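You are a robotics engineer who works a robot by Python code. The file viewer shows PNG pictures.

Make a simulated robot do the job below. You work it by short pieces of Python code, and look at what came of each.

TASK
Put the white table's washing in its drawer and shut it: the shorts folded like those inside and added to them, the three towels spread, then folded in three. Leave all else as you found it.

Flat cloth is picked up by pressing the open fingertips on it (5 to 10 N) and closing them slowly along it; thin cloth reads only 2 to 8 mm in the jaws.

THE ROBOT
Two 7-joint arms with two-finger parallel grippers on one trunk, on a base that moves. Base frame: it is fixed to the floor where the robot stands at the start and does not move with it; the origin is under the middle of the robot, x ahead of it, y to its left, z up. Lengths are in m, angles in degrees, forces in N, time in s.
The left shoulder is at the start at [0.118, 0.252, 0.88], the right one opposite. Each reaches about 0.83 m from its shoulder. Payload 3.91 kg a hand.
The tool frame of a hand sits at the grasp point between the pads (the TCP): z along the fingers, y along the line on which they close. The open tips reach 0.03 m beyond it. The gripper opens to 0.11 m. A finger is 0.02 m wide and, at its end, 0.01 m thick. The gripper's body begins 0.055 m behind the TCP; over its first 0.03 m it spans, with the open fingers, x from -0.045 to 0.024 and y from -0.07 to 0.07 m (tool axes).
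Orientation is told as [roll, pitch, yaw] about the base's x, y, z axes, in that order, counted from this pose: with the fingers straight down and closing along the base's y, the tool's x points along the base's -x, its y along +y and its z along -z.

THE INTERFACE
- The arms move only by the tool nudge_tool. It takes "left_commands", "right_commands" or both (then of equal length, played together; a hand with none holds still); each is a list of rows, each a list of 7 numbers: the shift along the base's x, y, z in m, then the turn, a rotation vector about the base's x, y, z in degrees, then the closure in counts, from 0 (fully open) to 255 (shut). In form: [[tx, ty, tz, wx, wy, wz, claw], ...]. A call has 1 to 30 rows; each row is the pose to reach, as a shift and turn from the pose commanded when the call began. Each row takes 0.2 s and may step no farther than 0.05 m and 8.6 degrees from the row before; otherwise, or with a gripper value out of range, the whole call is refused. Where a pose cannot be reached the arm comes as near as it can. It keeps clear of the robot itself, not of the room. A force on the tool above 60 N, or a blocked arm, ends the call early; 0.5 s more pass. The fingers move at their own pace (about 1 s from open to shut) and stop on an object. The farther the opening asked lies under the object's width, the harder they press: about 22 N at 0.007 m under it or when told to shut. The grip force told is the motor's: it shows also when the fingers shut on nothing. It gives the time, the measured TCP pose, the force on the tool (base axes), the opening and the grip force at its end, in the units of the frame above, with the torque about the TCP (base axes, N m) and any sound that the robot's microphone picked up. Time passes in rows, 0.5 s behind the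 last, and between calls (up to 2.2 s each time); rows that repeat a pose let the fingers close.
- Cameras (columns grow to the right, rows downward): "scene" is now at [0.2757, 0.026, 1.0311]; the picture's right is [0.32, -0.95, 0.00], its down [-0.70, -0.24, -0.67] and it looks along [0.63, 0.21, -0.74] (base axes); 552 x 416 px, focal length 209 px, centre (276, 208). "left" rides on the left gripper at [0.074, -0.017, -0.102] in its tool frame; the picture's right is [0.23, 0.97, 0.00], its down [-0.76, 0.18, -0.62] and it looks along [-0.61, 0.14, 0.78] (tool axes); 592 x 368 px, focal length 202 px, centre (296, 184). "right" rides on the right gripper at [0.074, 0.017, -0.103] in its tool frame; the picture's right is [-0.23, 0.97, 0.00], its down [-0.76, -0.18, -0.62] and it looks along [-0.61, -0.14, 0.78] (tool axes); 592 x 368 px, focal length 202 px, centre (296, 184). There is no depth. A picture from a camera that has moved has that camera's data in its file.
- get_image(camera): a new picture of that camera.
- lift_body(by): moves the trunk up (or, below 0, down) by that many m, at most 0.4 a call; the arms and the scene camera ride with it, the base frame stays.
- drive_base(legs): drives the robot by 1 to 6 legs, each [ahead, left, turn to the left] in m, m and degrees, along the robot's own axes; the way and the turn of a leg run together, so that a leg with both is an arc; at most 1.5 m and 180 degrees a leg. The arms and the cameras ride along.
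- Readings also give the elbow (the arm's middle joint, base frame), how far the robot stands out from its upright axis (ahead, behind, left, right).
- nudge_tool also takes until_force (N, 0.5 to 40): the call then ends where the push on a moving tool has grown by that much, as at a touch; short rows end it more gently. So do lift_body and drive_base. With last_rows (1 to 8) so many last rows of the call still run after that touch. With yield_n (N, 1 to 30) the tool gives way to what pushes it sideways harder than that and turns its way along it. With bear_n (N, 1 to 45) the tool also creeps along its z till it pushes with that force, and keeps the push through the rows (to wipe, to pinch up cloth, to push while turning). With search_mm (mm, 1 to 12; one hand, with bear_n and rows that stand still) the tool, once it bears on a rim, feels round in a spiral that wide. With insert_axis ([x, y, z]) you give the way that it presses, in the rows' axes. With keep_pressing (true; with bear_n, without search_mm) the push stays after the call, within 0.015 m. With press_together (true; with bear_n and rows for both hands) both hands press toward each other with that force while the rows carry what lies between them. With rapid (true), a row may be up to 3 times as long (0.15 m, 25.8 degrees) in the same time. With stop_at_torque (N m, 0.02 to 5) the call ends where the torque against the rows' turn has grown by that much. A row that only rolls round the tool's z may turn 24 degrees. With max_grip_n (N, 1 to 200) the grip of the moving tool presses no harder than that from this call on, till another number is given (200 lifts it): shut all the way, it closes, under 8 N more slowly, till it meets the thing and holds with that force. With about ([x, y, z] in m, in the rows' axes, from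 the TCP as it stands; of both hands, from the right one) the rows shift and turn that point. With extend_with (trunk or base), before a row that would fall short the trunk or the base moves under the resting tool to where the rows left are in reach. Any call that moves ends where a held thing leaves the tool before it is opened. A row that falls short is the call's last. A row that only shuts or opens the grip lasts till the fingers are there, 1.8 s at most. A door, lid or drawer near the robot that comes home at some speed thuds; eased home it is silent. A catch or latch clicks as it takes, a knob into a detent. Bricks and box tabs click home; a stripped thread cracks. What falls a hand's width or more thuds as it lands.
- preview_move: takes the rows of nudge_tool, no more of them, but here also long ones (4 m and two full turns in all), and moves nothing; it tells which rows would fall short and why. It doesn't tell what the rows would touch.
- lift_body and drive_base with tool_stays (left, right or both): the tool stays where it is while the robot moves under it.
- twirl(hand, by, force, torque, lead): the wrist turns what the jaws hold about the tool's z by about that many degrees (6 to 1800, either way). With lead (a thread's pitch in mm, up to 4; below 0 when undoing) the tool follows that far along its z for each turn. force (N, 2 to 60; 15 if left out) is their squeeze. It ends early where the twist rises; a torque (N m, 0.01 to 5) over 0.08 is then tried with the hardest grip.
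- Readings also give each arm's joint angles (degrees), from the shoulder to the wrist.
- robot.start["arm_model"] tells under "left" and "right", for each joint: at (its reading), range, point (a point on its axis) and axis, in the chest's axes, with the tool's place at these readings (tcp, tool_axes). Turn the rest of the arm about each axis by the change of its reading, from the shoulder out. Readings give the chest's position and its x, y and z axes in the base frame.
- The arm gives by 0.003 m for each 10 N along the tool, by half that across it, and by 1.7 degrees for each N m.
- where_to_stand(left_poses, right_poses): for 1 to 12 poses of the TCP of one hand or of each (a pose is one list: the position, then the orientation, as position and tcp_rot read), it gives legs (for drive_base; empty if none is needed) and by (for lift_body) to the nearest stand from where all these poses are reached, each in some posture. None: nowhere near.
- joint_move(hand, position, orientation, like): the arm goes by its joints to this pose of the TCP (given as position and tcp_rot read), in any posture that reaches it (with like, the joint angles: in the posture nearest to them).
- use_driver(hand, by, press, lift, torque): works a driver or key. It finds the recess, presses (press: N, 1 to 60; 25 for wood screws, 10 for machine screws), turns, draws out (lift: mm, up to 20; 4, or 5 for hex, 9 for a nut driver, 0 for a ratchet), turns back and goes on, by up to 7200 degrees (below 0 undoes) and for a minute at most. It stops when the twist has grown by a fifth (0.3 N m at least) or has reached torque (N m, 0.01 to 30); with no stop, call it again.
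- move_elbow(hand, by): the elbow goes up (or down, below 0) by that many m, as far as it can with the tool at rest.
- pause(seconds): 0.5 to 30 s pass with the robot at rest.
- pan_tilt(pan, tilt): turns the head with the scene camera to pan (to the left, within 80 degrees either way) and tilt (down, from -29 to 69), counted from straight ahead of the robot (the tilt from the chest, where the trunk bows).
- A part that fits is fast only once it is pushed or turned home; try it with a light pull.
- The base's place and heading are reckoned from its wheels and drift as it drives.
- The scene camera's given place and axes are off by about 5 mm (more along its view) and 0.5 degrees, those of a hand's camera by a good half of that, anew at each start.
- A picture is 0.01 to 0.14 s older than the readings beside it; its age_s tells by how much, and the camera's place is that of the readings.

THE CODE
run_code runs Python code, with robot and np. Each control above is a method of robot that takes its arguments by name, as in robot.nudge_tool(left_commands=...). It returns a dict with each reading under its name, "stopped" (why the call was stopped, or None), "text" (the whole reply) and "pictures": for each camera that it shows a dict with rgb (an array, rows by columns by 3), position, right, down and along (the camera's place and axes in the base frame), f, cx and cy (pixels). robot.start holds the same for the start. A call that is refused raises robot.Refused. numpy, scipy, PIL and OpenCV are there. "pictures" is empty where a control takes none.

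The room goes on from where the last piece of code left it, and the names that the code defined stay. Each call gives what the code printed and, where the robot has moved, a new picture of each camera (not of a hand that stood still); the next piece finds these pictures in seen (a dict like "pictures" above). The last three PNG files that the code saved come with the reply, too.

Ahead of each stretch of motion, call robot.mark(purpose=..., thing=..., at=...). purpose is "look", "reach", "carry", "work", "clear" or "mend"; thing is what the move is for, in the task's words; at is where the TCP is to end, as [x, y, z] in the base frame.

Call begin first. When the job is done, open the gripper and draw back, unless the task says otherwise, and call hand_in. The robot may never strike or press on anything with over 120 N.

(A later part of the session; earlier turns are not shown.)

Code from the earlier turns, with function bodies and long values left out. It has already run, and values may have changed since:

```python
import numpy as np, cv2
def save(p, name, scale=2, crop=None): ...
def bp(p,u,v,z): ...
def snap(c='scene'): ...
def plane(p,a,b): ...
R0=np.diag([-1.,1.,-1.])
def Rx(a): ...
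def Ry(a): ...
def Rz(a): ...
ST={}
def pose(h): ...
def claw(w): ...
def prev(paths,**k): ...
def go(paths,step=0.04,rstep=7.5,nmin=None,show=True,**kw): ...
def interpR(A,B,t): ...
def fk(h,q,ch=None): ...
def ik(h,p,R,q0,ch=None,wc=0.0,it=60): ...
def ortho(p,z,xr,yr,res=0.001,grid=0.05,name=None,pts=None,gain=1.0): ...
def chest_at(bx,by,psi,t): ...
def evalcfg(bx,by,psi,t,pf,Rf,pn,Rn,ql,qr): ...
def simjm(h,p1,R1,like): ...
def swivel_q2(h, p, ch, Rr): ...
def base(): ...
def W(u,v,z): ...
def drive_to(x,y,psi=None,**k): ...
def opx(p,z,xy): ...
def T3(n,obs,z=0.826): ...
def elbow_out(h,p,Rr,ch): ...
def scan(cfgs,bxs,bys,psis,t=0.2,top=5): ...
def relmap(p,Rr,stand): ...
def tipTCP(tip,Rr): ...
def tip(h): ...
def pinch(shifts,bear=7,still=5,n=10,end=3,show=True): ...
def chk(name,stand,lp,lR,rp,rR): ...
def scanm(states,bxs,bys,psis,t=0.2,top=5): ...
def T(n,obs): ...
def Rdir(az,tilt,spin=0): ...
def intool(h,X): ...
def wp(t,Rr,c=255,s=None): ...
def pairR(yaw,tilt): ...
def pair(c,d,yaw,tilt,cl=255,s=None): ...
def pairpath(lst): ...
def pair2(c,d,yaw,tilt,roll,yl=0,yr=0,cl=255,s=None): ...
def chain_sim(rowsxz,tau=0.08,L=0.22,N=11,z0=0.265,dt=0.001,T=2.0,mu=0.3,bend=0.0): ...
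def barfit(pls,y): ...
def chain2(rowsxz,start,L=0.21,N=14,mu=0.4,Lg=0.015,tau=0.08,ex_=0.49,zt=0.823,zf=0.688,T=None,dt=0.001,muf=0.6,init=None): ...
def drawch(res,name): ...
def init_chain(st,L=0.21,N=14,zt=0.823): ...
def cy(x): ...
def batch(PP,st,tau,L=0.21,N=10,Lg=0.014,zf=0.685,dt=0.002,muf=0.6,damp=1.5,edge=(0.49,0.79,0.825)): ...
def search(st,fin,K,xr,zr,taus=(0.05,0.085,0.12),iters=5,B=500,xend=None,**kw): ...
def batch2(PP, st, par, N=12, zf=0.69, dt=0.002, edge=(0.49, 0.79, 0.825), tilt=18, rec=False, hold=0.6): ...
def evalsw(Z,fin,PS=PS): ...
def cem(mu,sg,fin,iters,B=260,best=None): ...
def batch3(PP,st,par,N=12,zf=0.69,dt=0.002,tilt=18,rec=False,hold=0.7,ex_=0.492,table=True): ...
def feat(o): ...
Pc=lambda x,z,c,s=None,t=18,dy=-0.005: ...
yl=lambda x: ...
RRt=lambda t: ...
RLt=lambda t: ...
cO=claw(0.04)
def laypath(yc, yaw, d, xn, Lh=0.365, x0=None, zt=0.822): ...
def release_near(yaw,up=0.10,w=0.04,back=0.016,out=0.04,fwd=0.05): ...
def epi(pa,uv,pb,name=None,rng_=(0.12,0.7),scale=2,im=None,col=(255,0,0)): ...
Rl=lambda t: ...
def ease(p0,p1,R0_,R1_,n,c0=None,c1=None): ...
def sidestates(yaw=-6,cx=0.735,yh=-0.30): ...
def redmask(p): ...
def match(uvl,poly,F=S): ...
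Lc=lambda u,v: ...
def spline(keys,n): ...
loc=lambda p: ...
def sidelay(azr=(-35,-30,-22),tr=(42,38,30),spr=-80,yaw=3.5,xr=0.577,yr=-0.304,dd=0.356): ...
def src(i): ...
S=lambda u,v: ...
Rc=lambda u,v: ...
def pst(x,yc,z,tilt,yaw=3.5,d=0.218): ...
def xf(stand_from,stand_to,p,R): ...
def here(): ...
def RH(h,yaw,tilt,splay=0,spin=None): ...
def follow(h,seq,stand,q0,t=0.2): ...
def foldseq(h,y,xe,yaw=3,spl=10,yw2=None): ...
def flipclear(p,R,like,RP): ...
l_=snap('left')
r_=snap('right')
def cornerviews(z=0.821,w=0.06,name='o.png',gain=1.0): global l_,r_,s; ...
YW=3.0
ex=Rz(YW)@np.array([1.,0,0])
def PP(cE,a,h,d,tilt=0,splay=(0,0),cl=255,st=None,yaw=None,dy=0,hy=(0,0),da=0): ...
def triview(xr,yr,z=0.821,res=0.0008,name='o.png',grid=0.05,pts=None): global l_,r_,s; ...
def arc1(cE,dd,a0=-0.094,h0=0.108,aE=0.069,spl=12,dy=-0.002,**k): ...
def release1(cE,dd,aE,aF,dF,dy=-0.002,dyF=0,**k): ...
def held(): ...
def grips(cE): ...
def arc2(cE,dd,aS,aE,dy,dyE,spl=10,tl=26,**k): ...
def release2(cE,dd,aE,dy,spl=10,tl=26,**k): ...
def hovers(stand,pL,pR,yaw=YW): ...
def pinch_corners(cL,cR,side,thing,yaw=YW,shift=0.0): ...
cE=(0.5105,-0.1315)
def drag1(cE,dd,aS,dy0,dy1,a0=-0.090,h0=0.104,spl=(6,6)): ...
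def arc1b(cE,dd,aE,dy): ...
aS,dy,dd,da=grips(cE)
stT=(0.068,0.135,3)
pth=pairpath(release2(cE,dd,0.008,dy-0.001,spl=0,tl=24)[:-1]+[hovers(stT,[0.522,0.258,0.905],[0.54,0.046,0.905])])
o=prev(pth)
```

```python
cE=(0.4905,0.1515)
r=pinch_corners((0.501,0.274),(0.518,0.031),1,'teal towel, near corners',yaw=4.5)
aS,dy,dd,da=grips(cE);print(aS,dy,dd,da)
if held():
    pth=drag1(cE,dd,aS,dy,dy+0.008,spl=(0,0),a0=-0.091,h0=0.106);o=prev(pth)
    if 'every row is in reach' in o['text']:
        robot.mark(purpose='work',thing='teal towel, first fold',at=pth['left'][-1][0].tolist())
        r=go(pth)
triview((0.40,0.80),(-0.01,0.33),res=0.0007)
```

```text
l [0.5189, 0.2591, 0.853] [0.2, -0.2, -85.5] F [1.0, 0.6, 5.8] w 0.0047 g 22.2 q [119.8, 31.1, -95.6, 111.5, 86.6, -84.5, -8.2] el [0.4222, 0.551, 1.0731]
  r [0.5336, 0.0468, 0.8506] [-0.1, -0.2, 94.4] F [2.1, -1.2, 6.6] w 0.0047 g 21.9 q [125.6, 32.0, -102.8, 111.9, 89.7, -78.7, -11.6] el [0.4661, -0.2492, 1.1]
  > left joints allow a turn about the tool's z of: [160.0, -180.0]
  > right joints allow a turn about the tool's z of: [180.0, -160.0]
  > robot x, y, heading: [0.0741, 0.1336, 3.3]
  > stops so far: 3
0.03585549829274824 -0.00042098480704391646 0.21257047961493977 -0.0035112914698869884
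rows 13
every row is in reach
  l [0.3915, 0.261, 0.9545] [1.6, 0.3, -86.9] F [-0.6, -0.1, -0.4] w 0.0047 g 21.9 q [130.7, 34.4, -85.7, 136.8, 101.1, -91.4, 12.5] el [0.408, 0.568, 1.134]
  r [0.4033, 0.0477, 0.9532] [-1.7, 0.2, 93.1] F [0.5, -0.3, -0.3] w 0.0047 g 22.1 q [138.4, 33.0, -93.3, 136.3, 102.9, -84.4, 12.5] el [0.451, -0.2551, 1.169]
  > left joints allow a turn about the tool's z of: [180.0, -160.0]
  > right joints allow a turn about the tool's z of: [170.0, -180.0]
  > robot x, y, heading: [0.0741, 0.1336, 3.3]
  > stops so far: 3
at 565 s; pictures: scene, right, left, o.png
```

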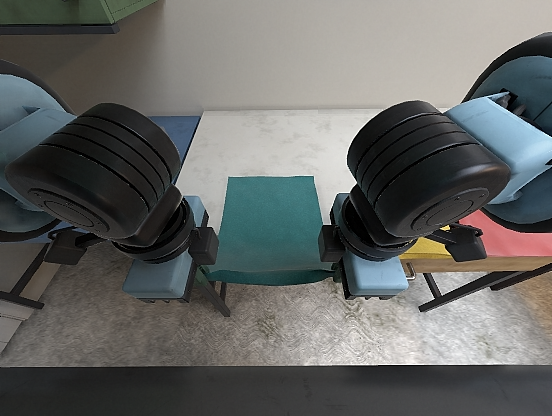

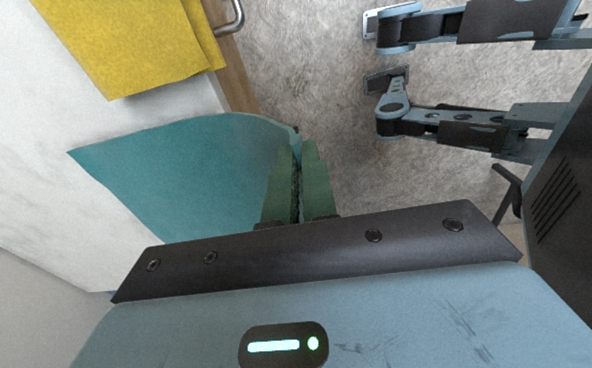

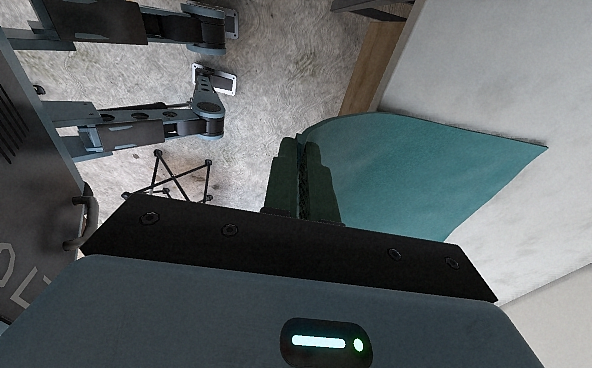

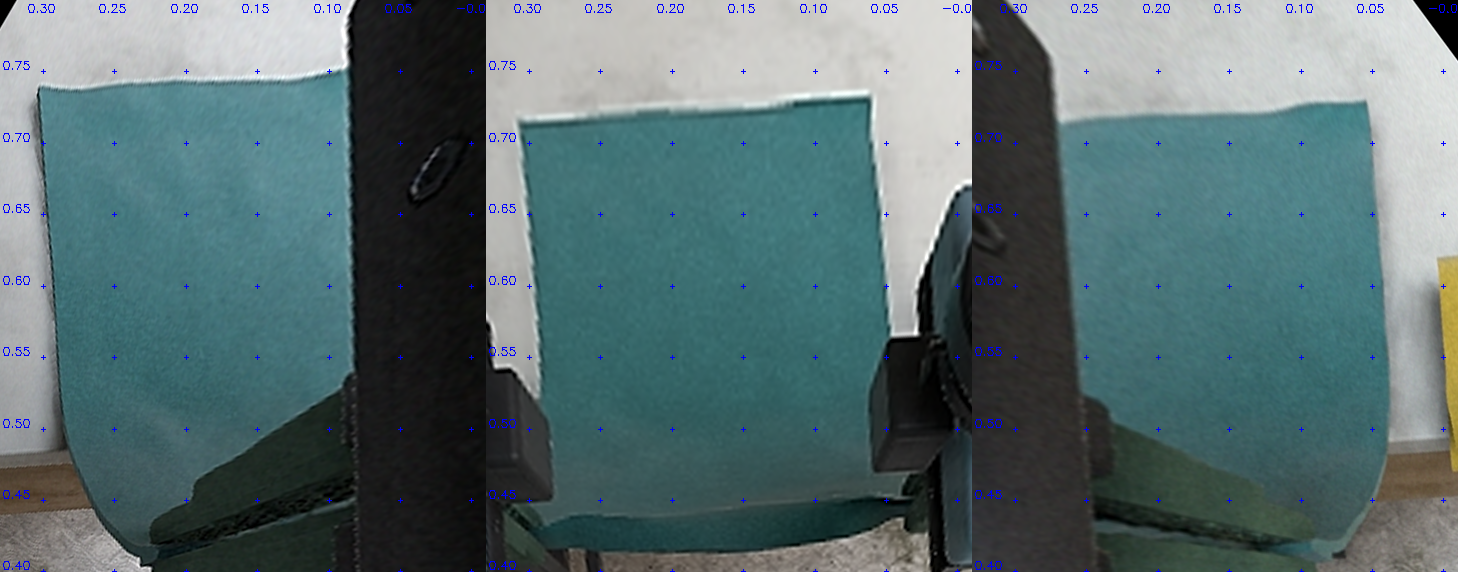

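```python
pth=arc1b(cE,dd,0.062,0.010);o=prev(pth)
if 'every row is in reach' in o['text']:
    r=go(pth)
    triview((0.42,0.78),(-0.01,0.33),res=0.0007,z=0.823,name='b.png')
    if not r['stopped'] and held():
        pth=release1(cE,dd,0.062,0.218,0.218,dy=0.010,dyF=0.016);o=prev(pth)
        if 'every row is in reach' in o['text']:
            robot.mark(purpose='reach',thing='teal towel, far corners',at=pth['left'][-1][0].tolist())
            r=go(pth)
            triview((0.42,0.78),(-0.01,0.33),res=0.0007,z=0.823,name='a.png');cornerviews()
```

```text
rows 15
every row is in reach
  l [0.5609, 0.2715, 0.8602] [-29.7, -0.1, -87.0] F [-0.7, 0.0, -0.5] w 0.0043 g 21.5 q [115.7, 21.5, -91.7, 76.8, 110.7, -102.2, -33.1] el [0.4441, 0.5001, 1.052]
  r [0.5723, 0.0591, 0.861] [29.8, -0.2, 93.1] F [0.4, -0.2, 0.0] w 0.0043 g 22.2 q [119.7, 20.2, -98.2, 76.4, 115.8, -98.0, -33.7] el [0.4871, -0.183, 1.071]
  > left joints allow a turn about the tool's z of: [140.0, -230.0]
  > right joints allow a turn about the tool's z of: [230.0, -140.0]
  > robot x, y, heading: [0.0741, 0.1336, 3.3]
  > stops so far: 3
rows 14
every row is in reach
  l [0.7017, 0.2876, 0.9002] [-0.3, 0.1, -87.0] F [-0.9, -0.1, 0.1] w 0.0406 g 0.0 q [122.6, 16.1, -91.7, 61.5, 92.1, -90.0, -45.0] el [0.454, 0.4708, 1.091]
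  r [0.7128, 0.0698, 0.9004] [0.2, 0.1, 93.0] F [-0.2, -0.5, -0.3] w 0.0402 g 0.0 q [125.6, 13.5, -97.8, 60.4, 97.3, -86.6, -43.2] el [0.492, -0.145, 1.1051]
  > left joints allow a turn about the tool's z of: [120.0, -220.0]
  > right joints allow a turn about the tool's z of: [220.0, -130.0]
  > robot x, y, heading: [0.0741, 0.1336, 3.3]
  > stops so far: 3
left [0.7015 0.2876 0.8702] top-left [0.76 0.35] res 0.00021428571428571427
right [0.7127 0.0697 0.8704] top-left [0.77 0.13] res 0.00021428571428571427
at 572 s; pictures: scene, right, left, b.png, a.png, o.png
```

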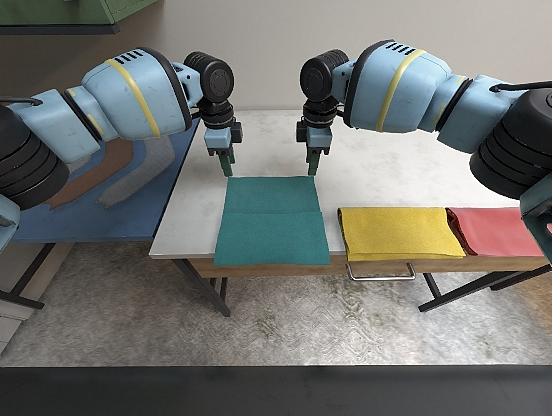

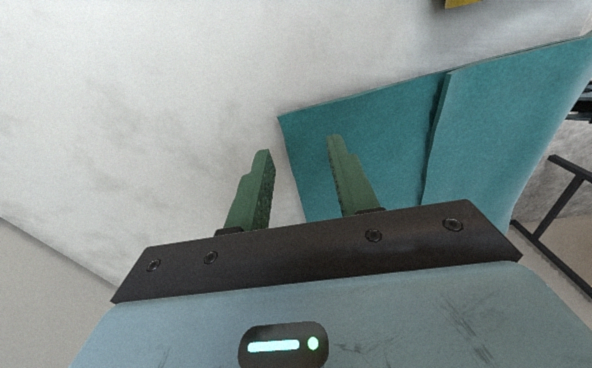

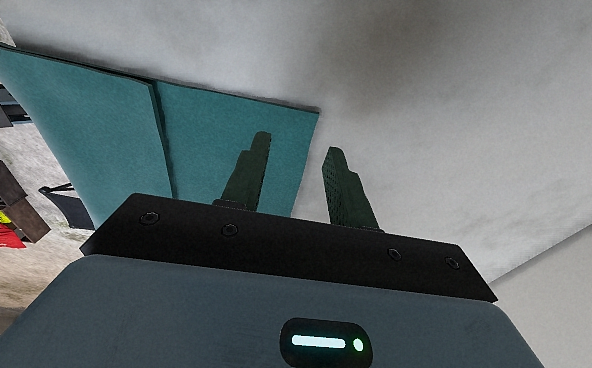

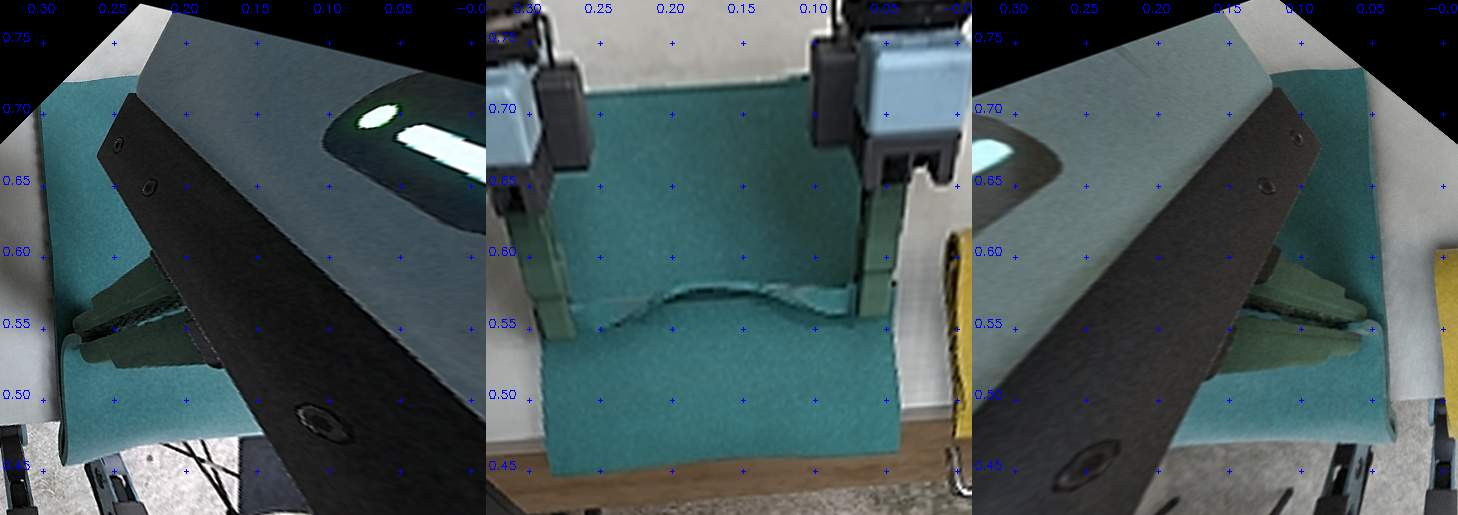

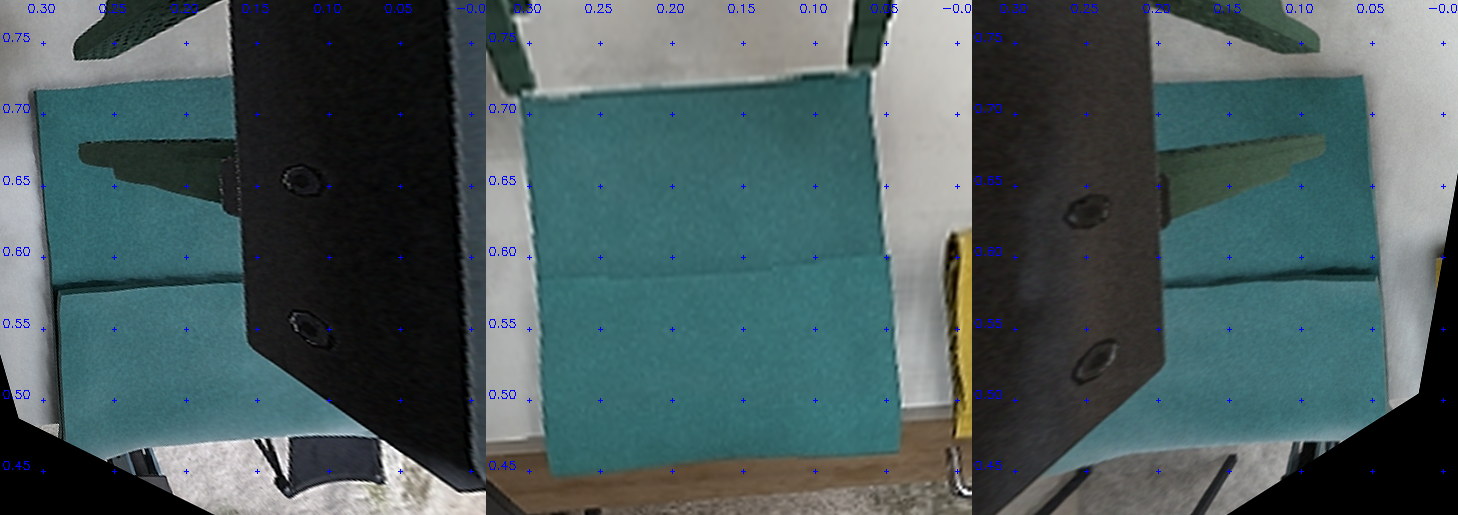

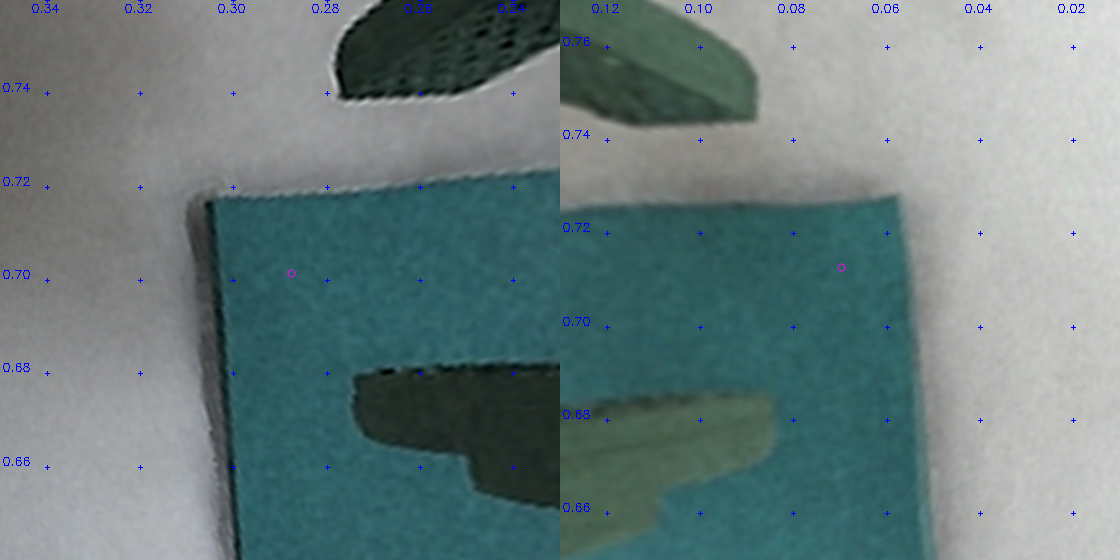

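```python
r=pinch_corners((0.717,0.305),(0.727,0.057),-1,'teal towel, far corners',shift=0.016,yaw=3.5)
aS,dy,dd,da=grips(cE);print(aS,dy,dd,da)
if held():
    pth=arc2(cE,dd,aS,0.001,dy,0.011,spl=0,tl=22);o=prev(pth)
    if 'every row is in reach' in o['text']:
        robot.mark(purpose='work',thing='teal towel, second fold',at=pth['left'][-1][0].tolist())
        r=go(pth)
triview((0.40,0.68),(-0.01,0.33),res=0.0007,z=0.826)
save(l_,'l.png',6,(240,95,420,185));save(r_,'r.png',6,(185,95,365,185))
```

```text
l [0.6869, 0.2879, 0.8525] [0.3, -0.3, -86.6] F [0.4, 1.1, 6.8] w 0.0047 g 21.9 q [119.0, 18.8, -94.2, 67.4, 90.2, -84.5, -41.3] el [0.4498, 0.485, 1.0699]
  r [0.6945, 0.0707, 0.8505] [-0.5, -0.3, 93.3] F [1.5, -0.4, 5.0] w 0.0047 g 22.0 q [122.1, 16.0, -100.2, 67.3, 94.7, -80.9, -39.1] el [0.4909, -0.1591, 1.0839]
  > left joints allow a turn about the tool's z of: [130.0, -210.0]
  > right joints allow a turn about the tool's z of: [210.0, -130.0]
  > robot x, y, heading: [0.0741, 0.1336, 3.3]
  > stops so far: 3
0.20159014330587738 0.017285475231523757 0.21698567035556932 0.0036749868645183773
rows 22
every row is in reach
  l [0.4728, 0.2707, 0.8649] [21.8, 0.3, -86.8] F [-0.3, -0.3, 0.2] w 0.0047 g 22.2 q [122.3, 35.1, -100.0, 135.1, 62.8, -87.2, 12.1] el [0.41, 0.5711, 1.083]
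  r [0.4846, 0.0534, 0.8647] [-21.9, 0.2, 93.0] F [0.8, -0.5, 0.4] w 0.0047 g 21.9 q [129.3, 30.9, -106.7, 134.1, 65.0, -82.1, 17.0] el [0.4669, -0.244, 1.1159]
  > left joints allow a turn about the tool's z of: [210.0, -180.0]
  > right joints allow a turn about the tool's z of: [170.0, -210.0]
  > robot x, y, heading: [0.0741, 0.1336, 3.3]
  > stops so far: 3
at 581 s; pictures: scene, right, left, o.png, l.png, r.png
```

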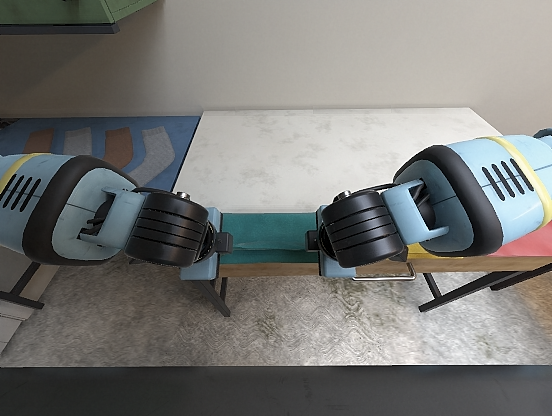

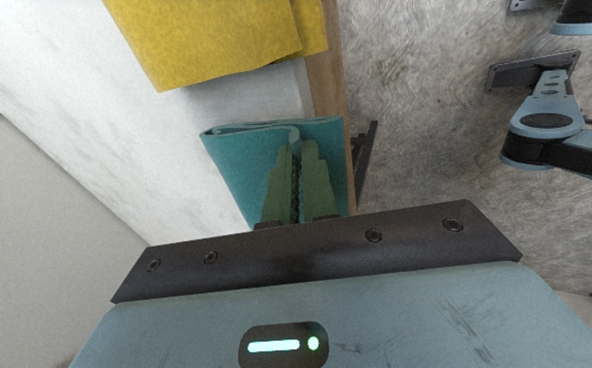

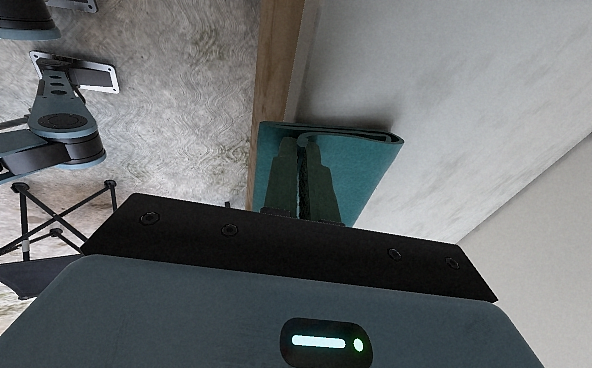

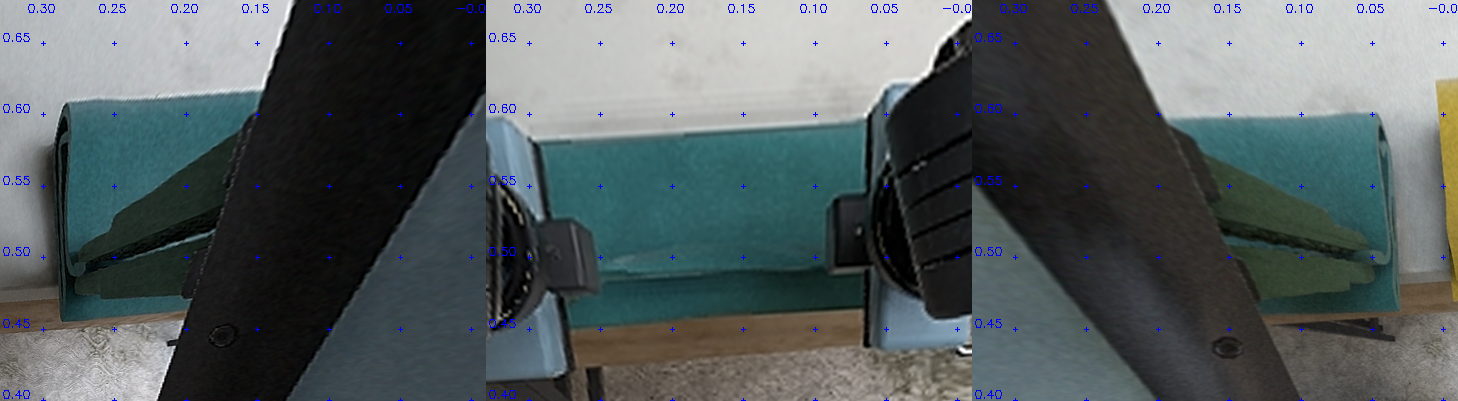

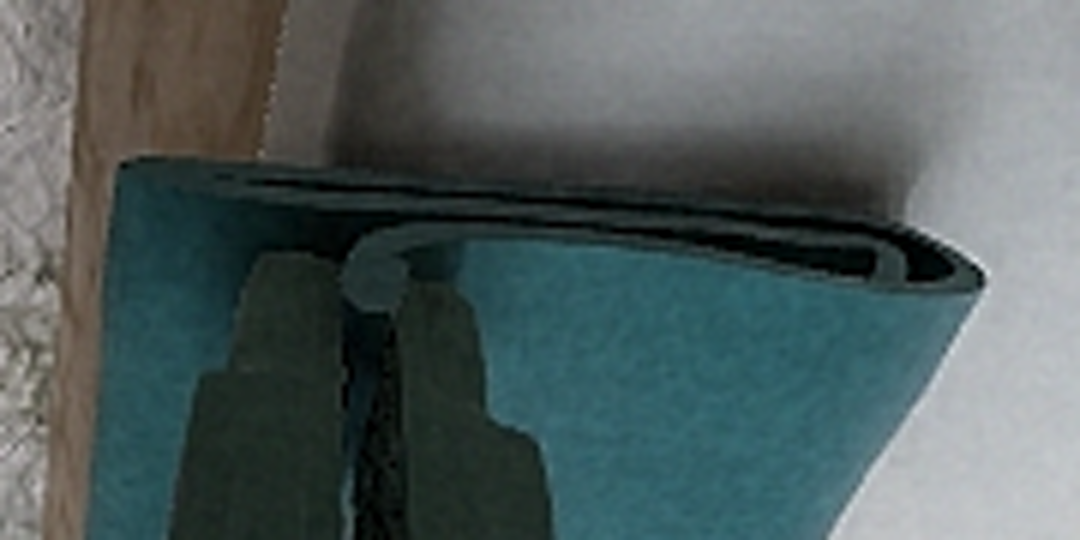

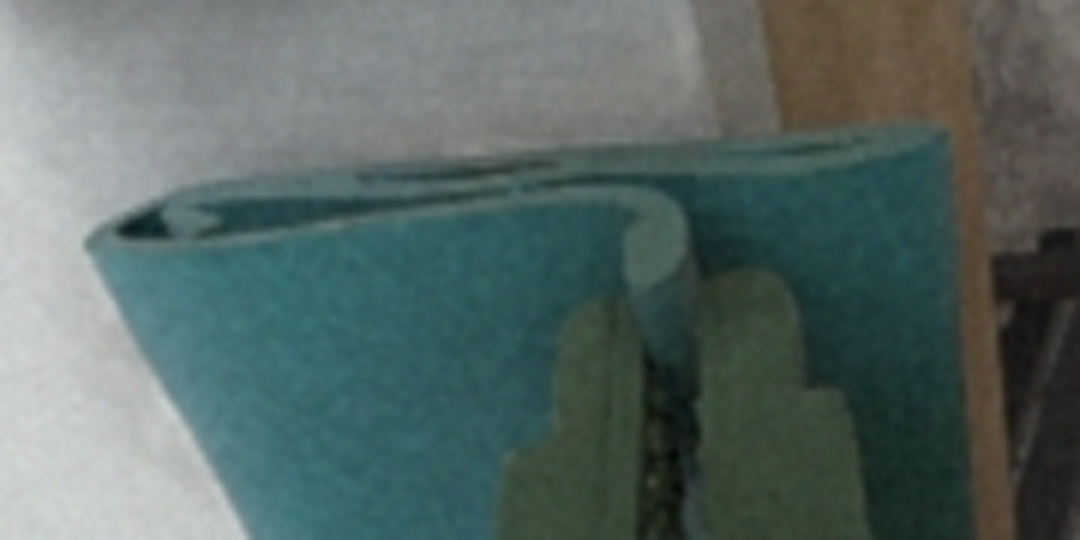

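```python
rel=release2(cE,dd,0.001,0.011,spl=0,tl=22)[:-1]+[PP(cE,-0.03,0.085,dd+0.02,12,cl=cO,st=0.022,dy=0.011)]
pth=pairpath(rel);o=prev(pth)
if 'every row is in reach' in o['text']:
    robot.mark(purpose='clear',thing='teal towel',at=pth['left'][-1][0].tolist())
    r=go(pth)
    triview((0.40,0.68),(-0.01,0.33),res=0.0007,z=0.826,name='b.png')
    robot.mark(purpose='reach',thing='drawer handle',at=[0.452,-0.14,0.716])
    r=drive_to(-0.25,0.12,3)
    s=snap('scene');save(s,'s.png',5,(200,100,440,220))
```

```text
rows 12
every row is in reach
  l [0.4477, 0.2794, 0.934] [12.0, -0.4, -87.1] F [-0.9, 0.1, -0.2] w 0.0402 g 0.0 q [129.0, 38.4, -91.0, 135.2, 85.6, -89.3, 6.4] el [0.3959, 0.587, 1.1249]
  r [0.4602, 0.0418, 0.9339] [-11.8, 0.2, 93.2] F [0.5, -0.3, -0.3] w 0.0406 g 0.0 q [135.0, 35.0, -96.9, 134.0, 87.6, -84.9, 9.1] el [0.4512, -0.2651, 1.1531]
  > left joints allow a turn about the tool's z of: [180.0, -160.0]
  > right joints allow a turn about the tool's z of: [160.0, -180.0]
  > robot x, y, heading: [0.0741, 0.1336, 3.3]
  > stops so far: 3
  l [0.1243, 0.2658, 0.9339] [12.1, -0.3, -87.2] F [-1.1, 0.2, -0.3] w 0.0402 g 0.1 q [129.0, 38.4, -91.0, 135.2, 85.4, -89.3, 6.5] el [0.0741, 0.5742, 1.1241]
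  r [0.1361, 0.0286, 0.9338] [-11.9, 0.2, 93.1] F [0.1, -0.3, -0.2] w 0.0406 g 0.2 q [135.0, 35.0, -97.0, 134.0, 87.5, -84.9, 9.1] el [0.126, -0.2779, 1.1531]
  > robot x, y, heading: [-0.2506, 0.1227, 3.3]
  > stops so far: 3
at 586 s; pictures: scene, right, left, b.png, s.png
```

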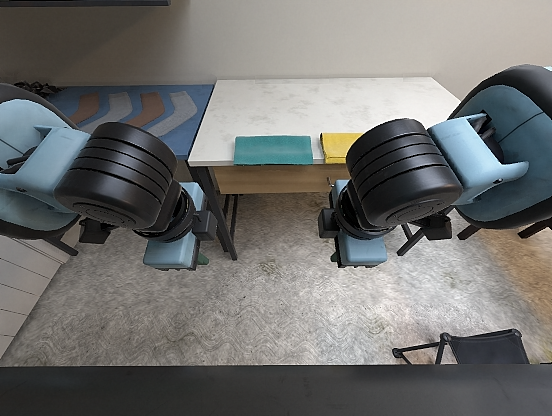

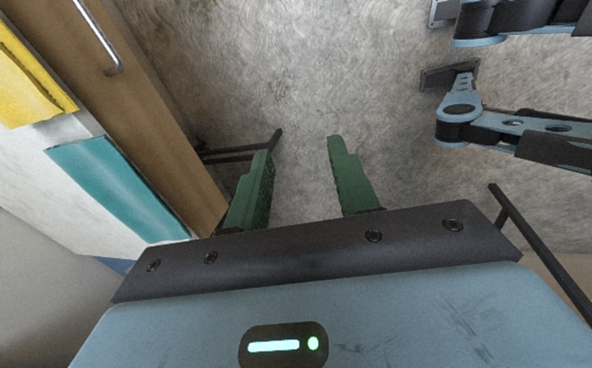

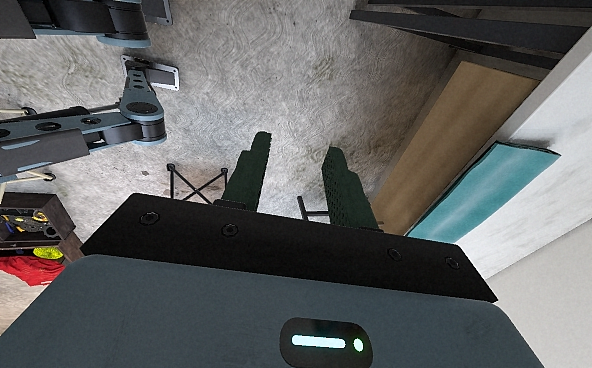

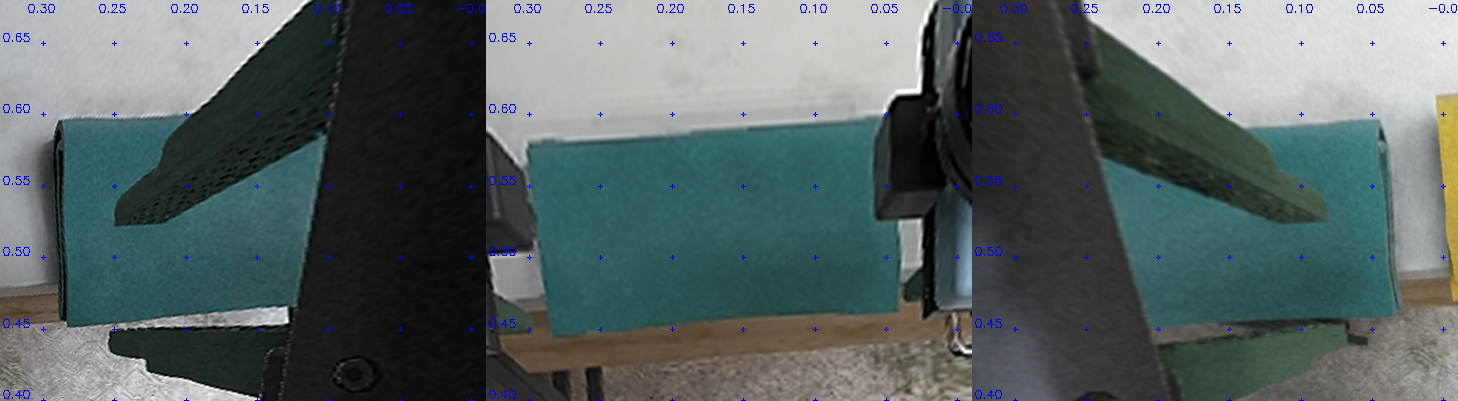

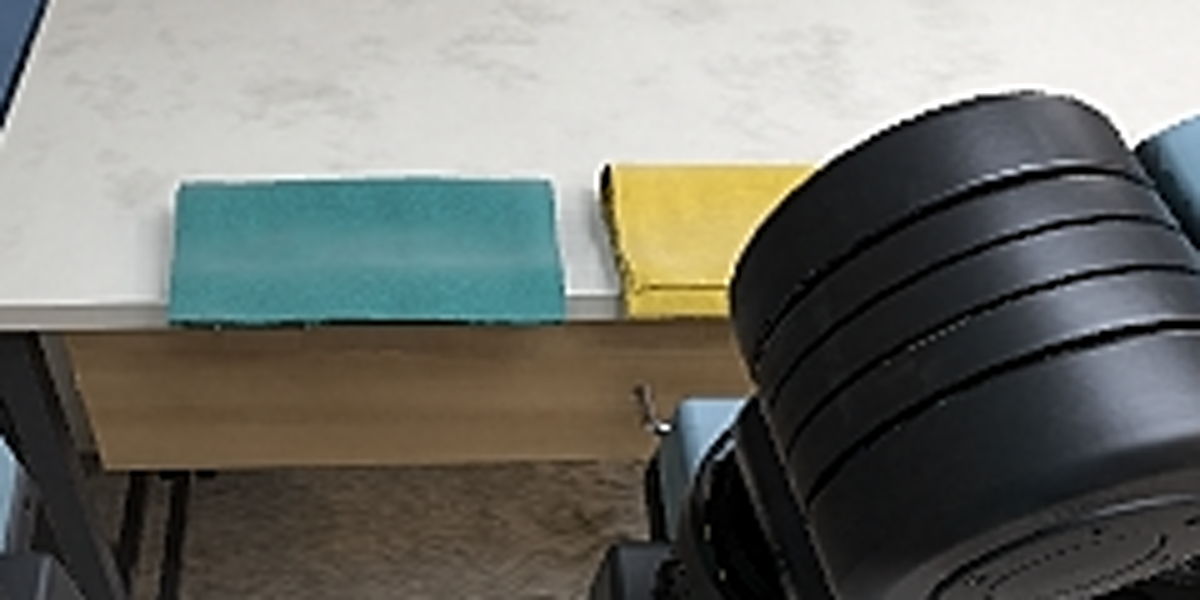

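```python
r_=snap('right')
print(bp(r_,118,70,0.715),bp(r_,72,0,0.715),bp(s,332,185.5,0.715))
Rh=Rz(YW)@Ry(-80)@Rz(90)@R0
hb=np.array([0.461,-0.128,0.715]);tH=hb+0.022*Rh[:,2]
def track(h,keys,stand,q0,n=4,t=0.2,show=True):
    ch=chest_at(*stand,t);q=np.array(q0,float)
    for (p0,Ra),(p1,Rb) in zip(keys[:-1],keys[1:]):
        for k in range(1,n+1):
            u=k/n;p=np.array(p0)*(1-u)+np.array(p1)*u;R=interpR(Ra,Rb,u)
            q,e,mg=ik(h,tipTCP(p,R),R,q,ch,wc=0.03,it=25)
        pts=fk(h,q,ch)[2]
        if show: print('   ',np.round(p,3),np.round(q).astype(int),'e%.4f'%e,'m%.0f'%mg,'el',pts[3].round(2))
    return q
keys=[(tip('right'),pose('right')[1]),([0.27,-0.09,0.80],RH('right',3,50)),(tH-0.09*Rh[:,2],Rh),(tH,Rh),(tH-0.18*ex,Rh),(tH-0.35*ex,Rh),(tH-0.39*ex,Rh),(tH-0.39*ex+[0,-0.06,0.08],Rh),([0.14,-0.2,0.87],RH('right',8,75)),([0.26,-0.02,0.86],RH('right',3,70))]
qr=track('right',keys,here(),ST['right_joint angles'])
keys=[(tip('left'),pose('left')[1]),([0.26,0.24,0.87],RH('left',3,70))]
ql=track('left',keys,here(),ST['left_joint angles'])
```

```text
[ 0.48237559 -0.0354119   0.715     ] [ 0.48359158 -0.12458291  0.715     ] [ 0.48108012 -0.03669624  0.715     ]
    [ 0.27 -0.09  0.8 ] [ 117   58 -117  135   13  -72   10] e0.0000 m9 el [ 0.05 -0.38  1.05]
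    [ 0.394 -0.132  0.727] [  94   49 -113   98  -38  -63   38] e0.0000 m34 el [ 0.06 -0.35  0.96]
    [ 0.483 -0.127  0.711] [  94   39 -108   75  -38  -50   43] e0.0000 m39 el [ 0.09 -0.3   0.95]
    [ 0.303 -0.136  0.711] [  84   56 -111  110  -46  -72   35] e0.0000 m34 el [ 0.01 -0.37  0.95]
    [ 0.133 -0.145  0.711] [  66   63 -116  126  -65  -89   31] e0.0000 m18 el [-0.06 -0.4   0.93]
    [ 0.093 -0.147  0.711] [  58   64 -113  128  -72  -91   30] e0.0000 m16 el [-0.08 -0.41  0.93]
    [ 0.093 -0.207  0.791] [  59   86 -111  141  -75  -82   34] e0.0000 m3 el [-0.13 -0.45  1.03]
    [ 0.14 -0.2   0.87] [ 68 103 -97 144 -56 -58  30] e0.0780 m0 el [-0.17 -0.46  1.12]
    [ 0.26 -0.02  0.86] [ 80  48 -82 140 -15 -91  -5] e0.0000 m4 el [ 0.04 -0.34  0.92]
    [0.26 0.24 0.87] [ 122   23 -120  132    7 -101   29] e0.0000 m12 el [0.12 0.5  1.07]
at 586 s; pictures: none, as the robot has not moved
```

```python
A=spline([(0,tip('right'),pose('right')[1]),(0.5,[0.28,-0.09,0.80],RH('right',3,52)),(0.85,tH-0.105*Rh[:,2],RH('right',3,78)),(1,tH-0.065*Rh[:,2],Rh)],17)
cG=claw(0.06)
pth={'right':[wp(p,R,claw(0.04),0.05) for p,R in A],'left':ease(tip('left'),[0.27,0.265,0.87],pose('left')[1],RH('left',3,70),17,cO,cG)}
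o=prev(pth,rstep=8.4)
if 'every row is in reach' in o['text']:
    robot.mark(purpose='reach',thing='drawer handle',at=tipTCP(tH,Rh).tolist())
    r=go(pth,rstep=8.4)
    r1=r_;r_=snap('right');s=snap('scene');save(r_,'r.png',3,(140,0,460,230));save(s,'s.png',7,(300,140,440,220))
```

```text
rows 17
every row is in reach
  l [0.2418, 0.264, 0.8795] [69.7, 0.0, -87.1] F [-0.6, 0.0, 0.0] w 0.0589 g 0.0 q [118.5, 30.9, -117.7, 132.0, 2.6, -96.6, 23.7] el [0.0971, 0.54, 1.0593]
  r [0.3893, -0.131, 0.7275] [-79.9, -0.2, 93.1] F [0.8, -0.3, -0.8] w 0.0406 g 0.1 q [97.5, 44.6, -116.9, 91.5, -35.9, -60.9, 41.8] el [0.0771, -0.3291, 0.9711]
  > left joints allow a turn about the tool's z of: [230.0, -240.0]
  > right joints allow a turn about the tool's z of: [310.0, -230.0]
  > robot x, y, heading: [-0.2509, 0.1227, 3.3]
  > stops so far: 3
at 590 s; pictures: scene, right, left, r.png, s.png
```

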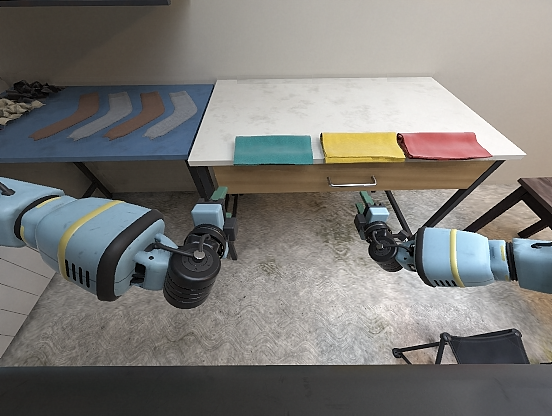

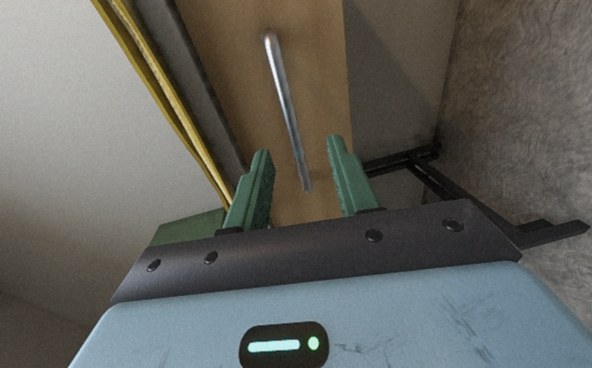

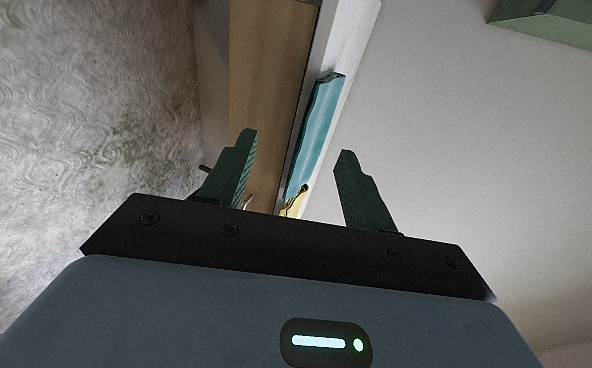

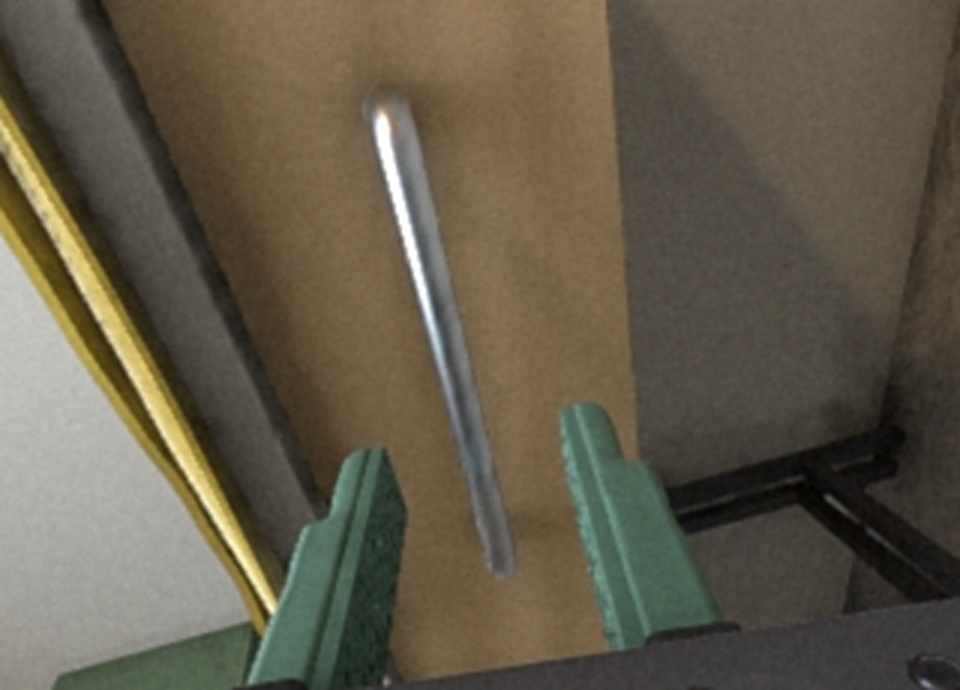

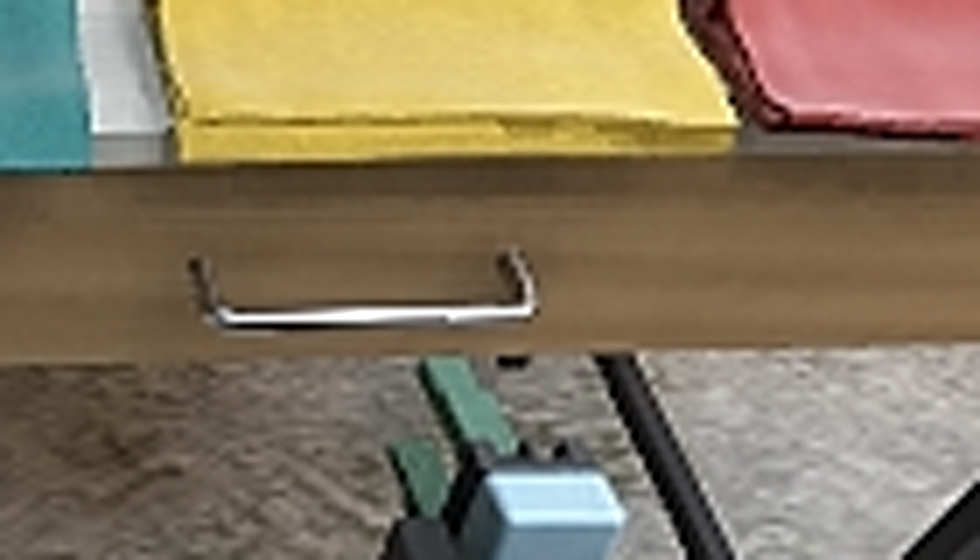

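```python
pls=[plane(r_,(140+405/3,170/3),(140+485/3,490/3)),plane(s,(300+250/7,140+321/7),(300+500/7,140+313/7)),plane(r1,(75,0),(117,62))]
for y in(-0.08,-0.128,-0.17): print(y,barfit(pls,y),barfit(pls[:2],y))
print(T('right bend',[(r_,140+388/3,110/3),(s,300+530/7,140+308/7)]),T('left bend',[(r_,140+503/3,568/3),(s,300+215/7,140+318/7)]))
```

```text
-0.08 (array([0.4788, 0.7158]), array([-0.0004,  0.0021,  0.0024])) (array([0.4815, 0.716 ]), array([ 0., -0.]))
-0.128 (array([0.4833, 0.7152]), array([-0.0005,  0.0027,  0.0031])) (array([0.4869, 0.7154]), array([0., 0.]))
-0.17 (array([0.4873, 0.7146]), array([-0.0006,  0.0033,  0.0037])) (array([0.4916, 0.7149]), array([0., 0.]))
right bend [ 0.4989 -0.1943  0.7138] [[1.7, 1.6], [0.5, -0.2]]
left bend [ 0.4808 -0.0324  0.7161] [[0.8, 0.5], [0.2, -0.2]]
[ 0.49890353 -0.19425488  0.71380333] [ 0.48078496 -0.03237657  0.71610834]
at 590 s; pictures: none, as the robot has not moved
```

```python
hb=np.array([0.482,-0.122,0.7153]);tH=hb+0.02*Rh[:,2]
r=go({'right':[wp(tH-0.03*Rh[:,2],Rh,claw(0.04),0.02),wp(tH,Rh,claw(0.036),0.012),wp(tH,Rh,claw(0.018)),wp(tH,Rh,255)]})
r2=snap('right');save(r2,'r.png',3,(140,0,460,230))
h0=pose('right')[0].copy()
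if 0.005<ST['right_gripper_width']<0.016 and not r['stopped']:
    pth={'right':[(h0-0.006*ex,Rh,255,0.006),(h0-0.02*ex,Rh,255,0.014),(h0-0.33*ex,Rh,255,0.024),(h0-0.35*ex,Rh,255,0.012)]};o=prev(pth)
    if 'every row is in reach' in o['text']:
        robot.mark(purpose='work',thing='drawer, open it',at=(h0-0.35*ex).tolist())
        r=go(pth);print('opened',(h0-pose('right')[0])@ex)
s=snap('scene');save(s,'s.png',2)
```

```text
l [0.2413, 0.264, 0.8799] [69.7, 0.0, -87.1] F [-0.6, 0.1, 0.2] w 0.0589 g 0.0 q [118.5, 30.9, -117.7, 132.1, 2.6, -96.5, 23.7] el [0.0971, 0.54, 1.0593]
  r [0.4731, -0.1228, 0.7211] [-80.4, 0.0, 92.8] F [1.1, -0.1, 5.9] w 0.0117 g 22.1 q [97.2, 34.0, -113.9, 69.4, -35.3, -49.3, 47.0] el [0.1059, -0.2759, 0.957]
  > right joints allow a turn about the tool's z of: [340.0, -230.0]
  > robot x, y, heading: [-0.2509, 0.1227, 3.3]
  > stops so far: 3
rows 17
every row is in reach
  l [0.242, 0.2633, 0.8796] [69.7, 0.0, -87.1] F [-0.9, 0.1, 0.1] w 0.0589 g 0.0 q [118.5, 30.9, -117.7, 132.0, 2.5, -96.5, 23.7] el [0.0971, 0.54, 1.0593]
  r [0.132, -0.1466, 0.7233] [-80.9, 0.4, 92.4] F [16.0, -13.8, 16.8] w 0.0117 g 22.1 q [74.8, 60.5, -120.9, 124.8, -60.3, -90.0, 32.2] el [-0.0312, -0.3981, 0.9411]
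  > right joints allow a turn about the tool's z of: [140.0, -210.0]
  > robot x, y, heading: [-0.2509, 0.1227, 3.3]
  > stops so far: 3
opened 0.3418781300633672
at 596 s; pictures: scene, right, r.png, s.png
```

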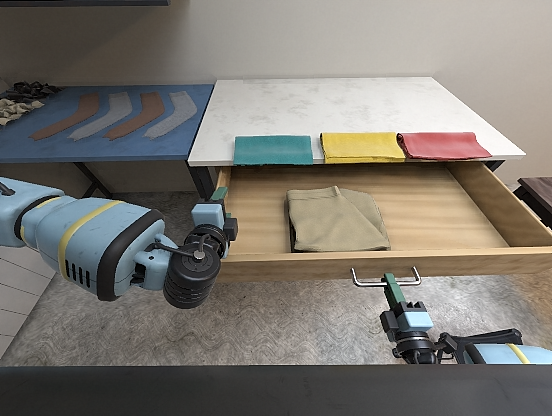

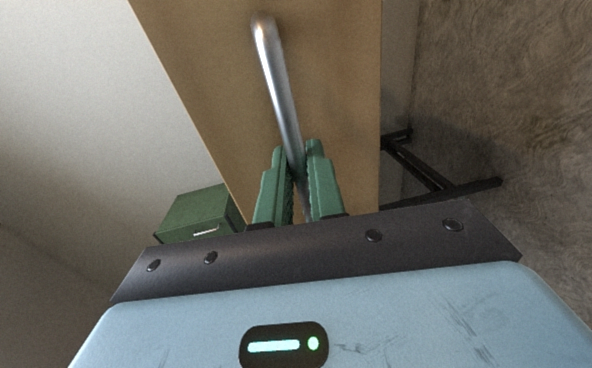

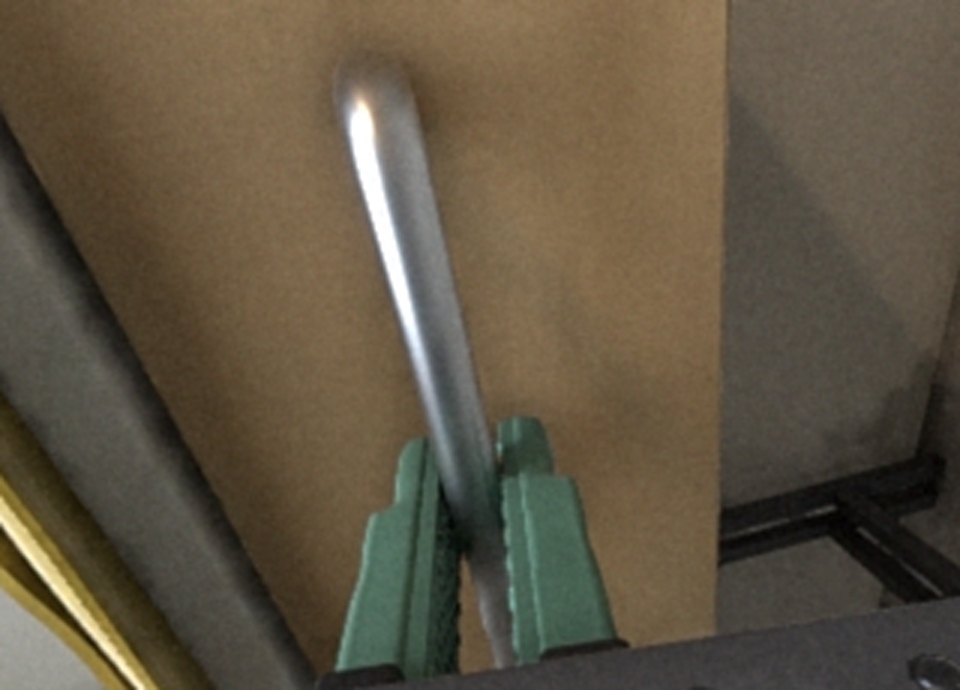

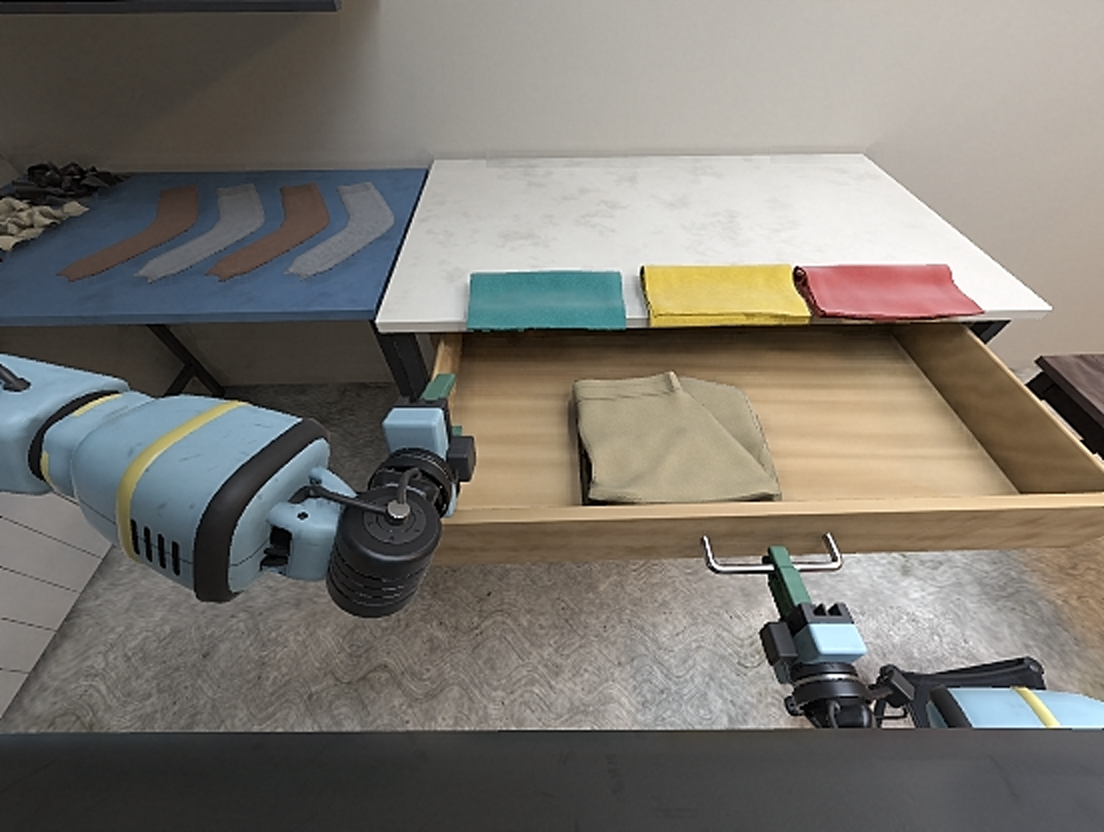

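```python
B=lambda u,v,z:bp(s,u/2,v/2,z).round(3)
print('table edge',B(377,320,0.818),B(1051,307,0.818),B(640,317,0.818))
print('front top inner',B(455,509,0.785),B(800,500,0.785),B(1090,492,0.785))
print('floor right',B(1020,491,0.65),B(890,335,0.65))
print('shorts right',B(780,497,0.67),B(745,392,0.68),B(672,373,0.70))
print('teal',B(468,330,0.815),B(626,328,0.815),'yellow',B(650,326,0.815),B(808,322,0.815),'red',B(820,315,0.82),B(984,313,0.82))
ortho(s,0.655,(0.1,0.8),(-0.7,0.45),res=0.001,name='o.png')
```

```text
table edge [0.466 0.437 0.818] [ 0.559 -0.649  0.818] [0.497 0.021 0.818]
front top inner [0.169 0.258 0.785] [ 0.203 -0.155  0.785] [ 0.234 -0.513  0.785]
floor right [ 0.311 -0.592  0.65 ] [ 0.678 -0.549  0.65 ]
shorts right [ 0.268 -0.198  0.67 ] [ 0.471 -0.188  0.68 ] [ 0.491 -0.056  0.7  ]
teal [0.454 0.29  0.815] [0.472 0.044 0.815] yellow [0.479 0.006 0.815] [ 0.503 -0.245  0.815] red [ 0.515 -0.265  0.82 ] [ 0.534 -0.528  0.82 ]
at 596 s; pictures: o.png
```

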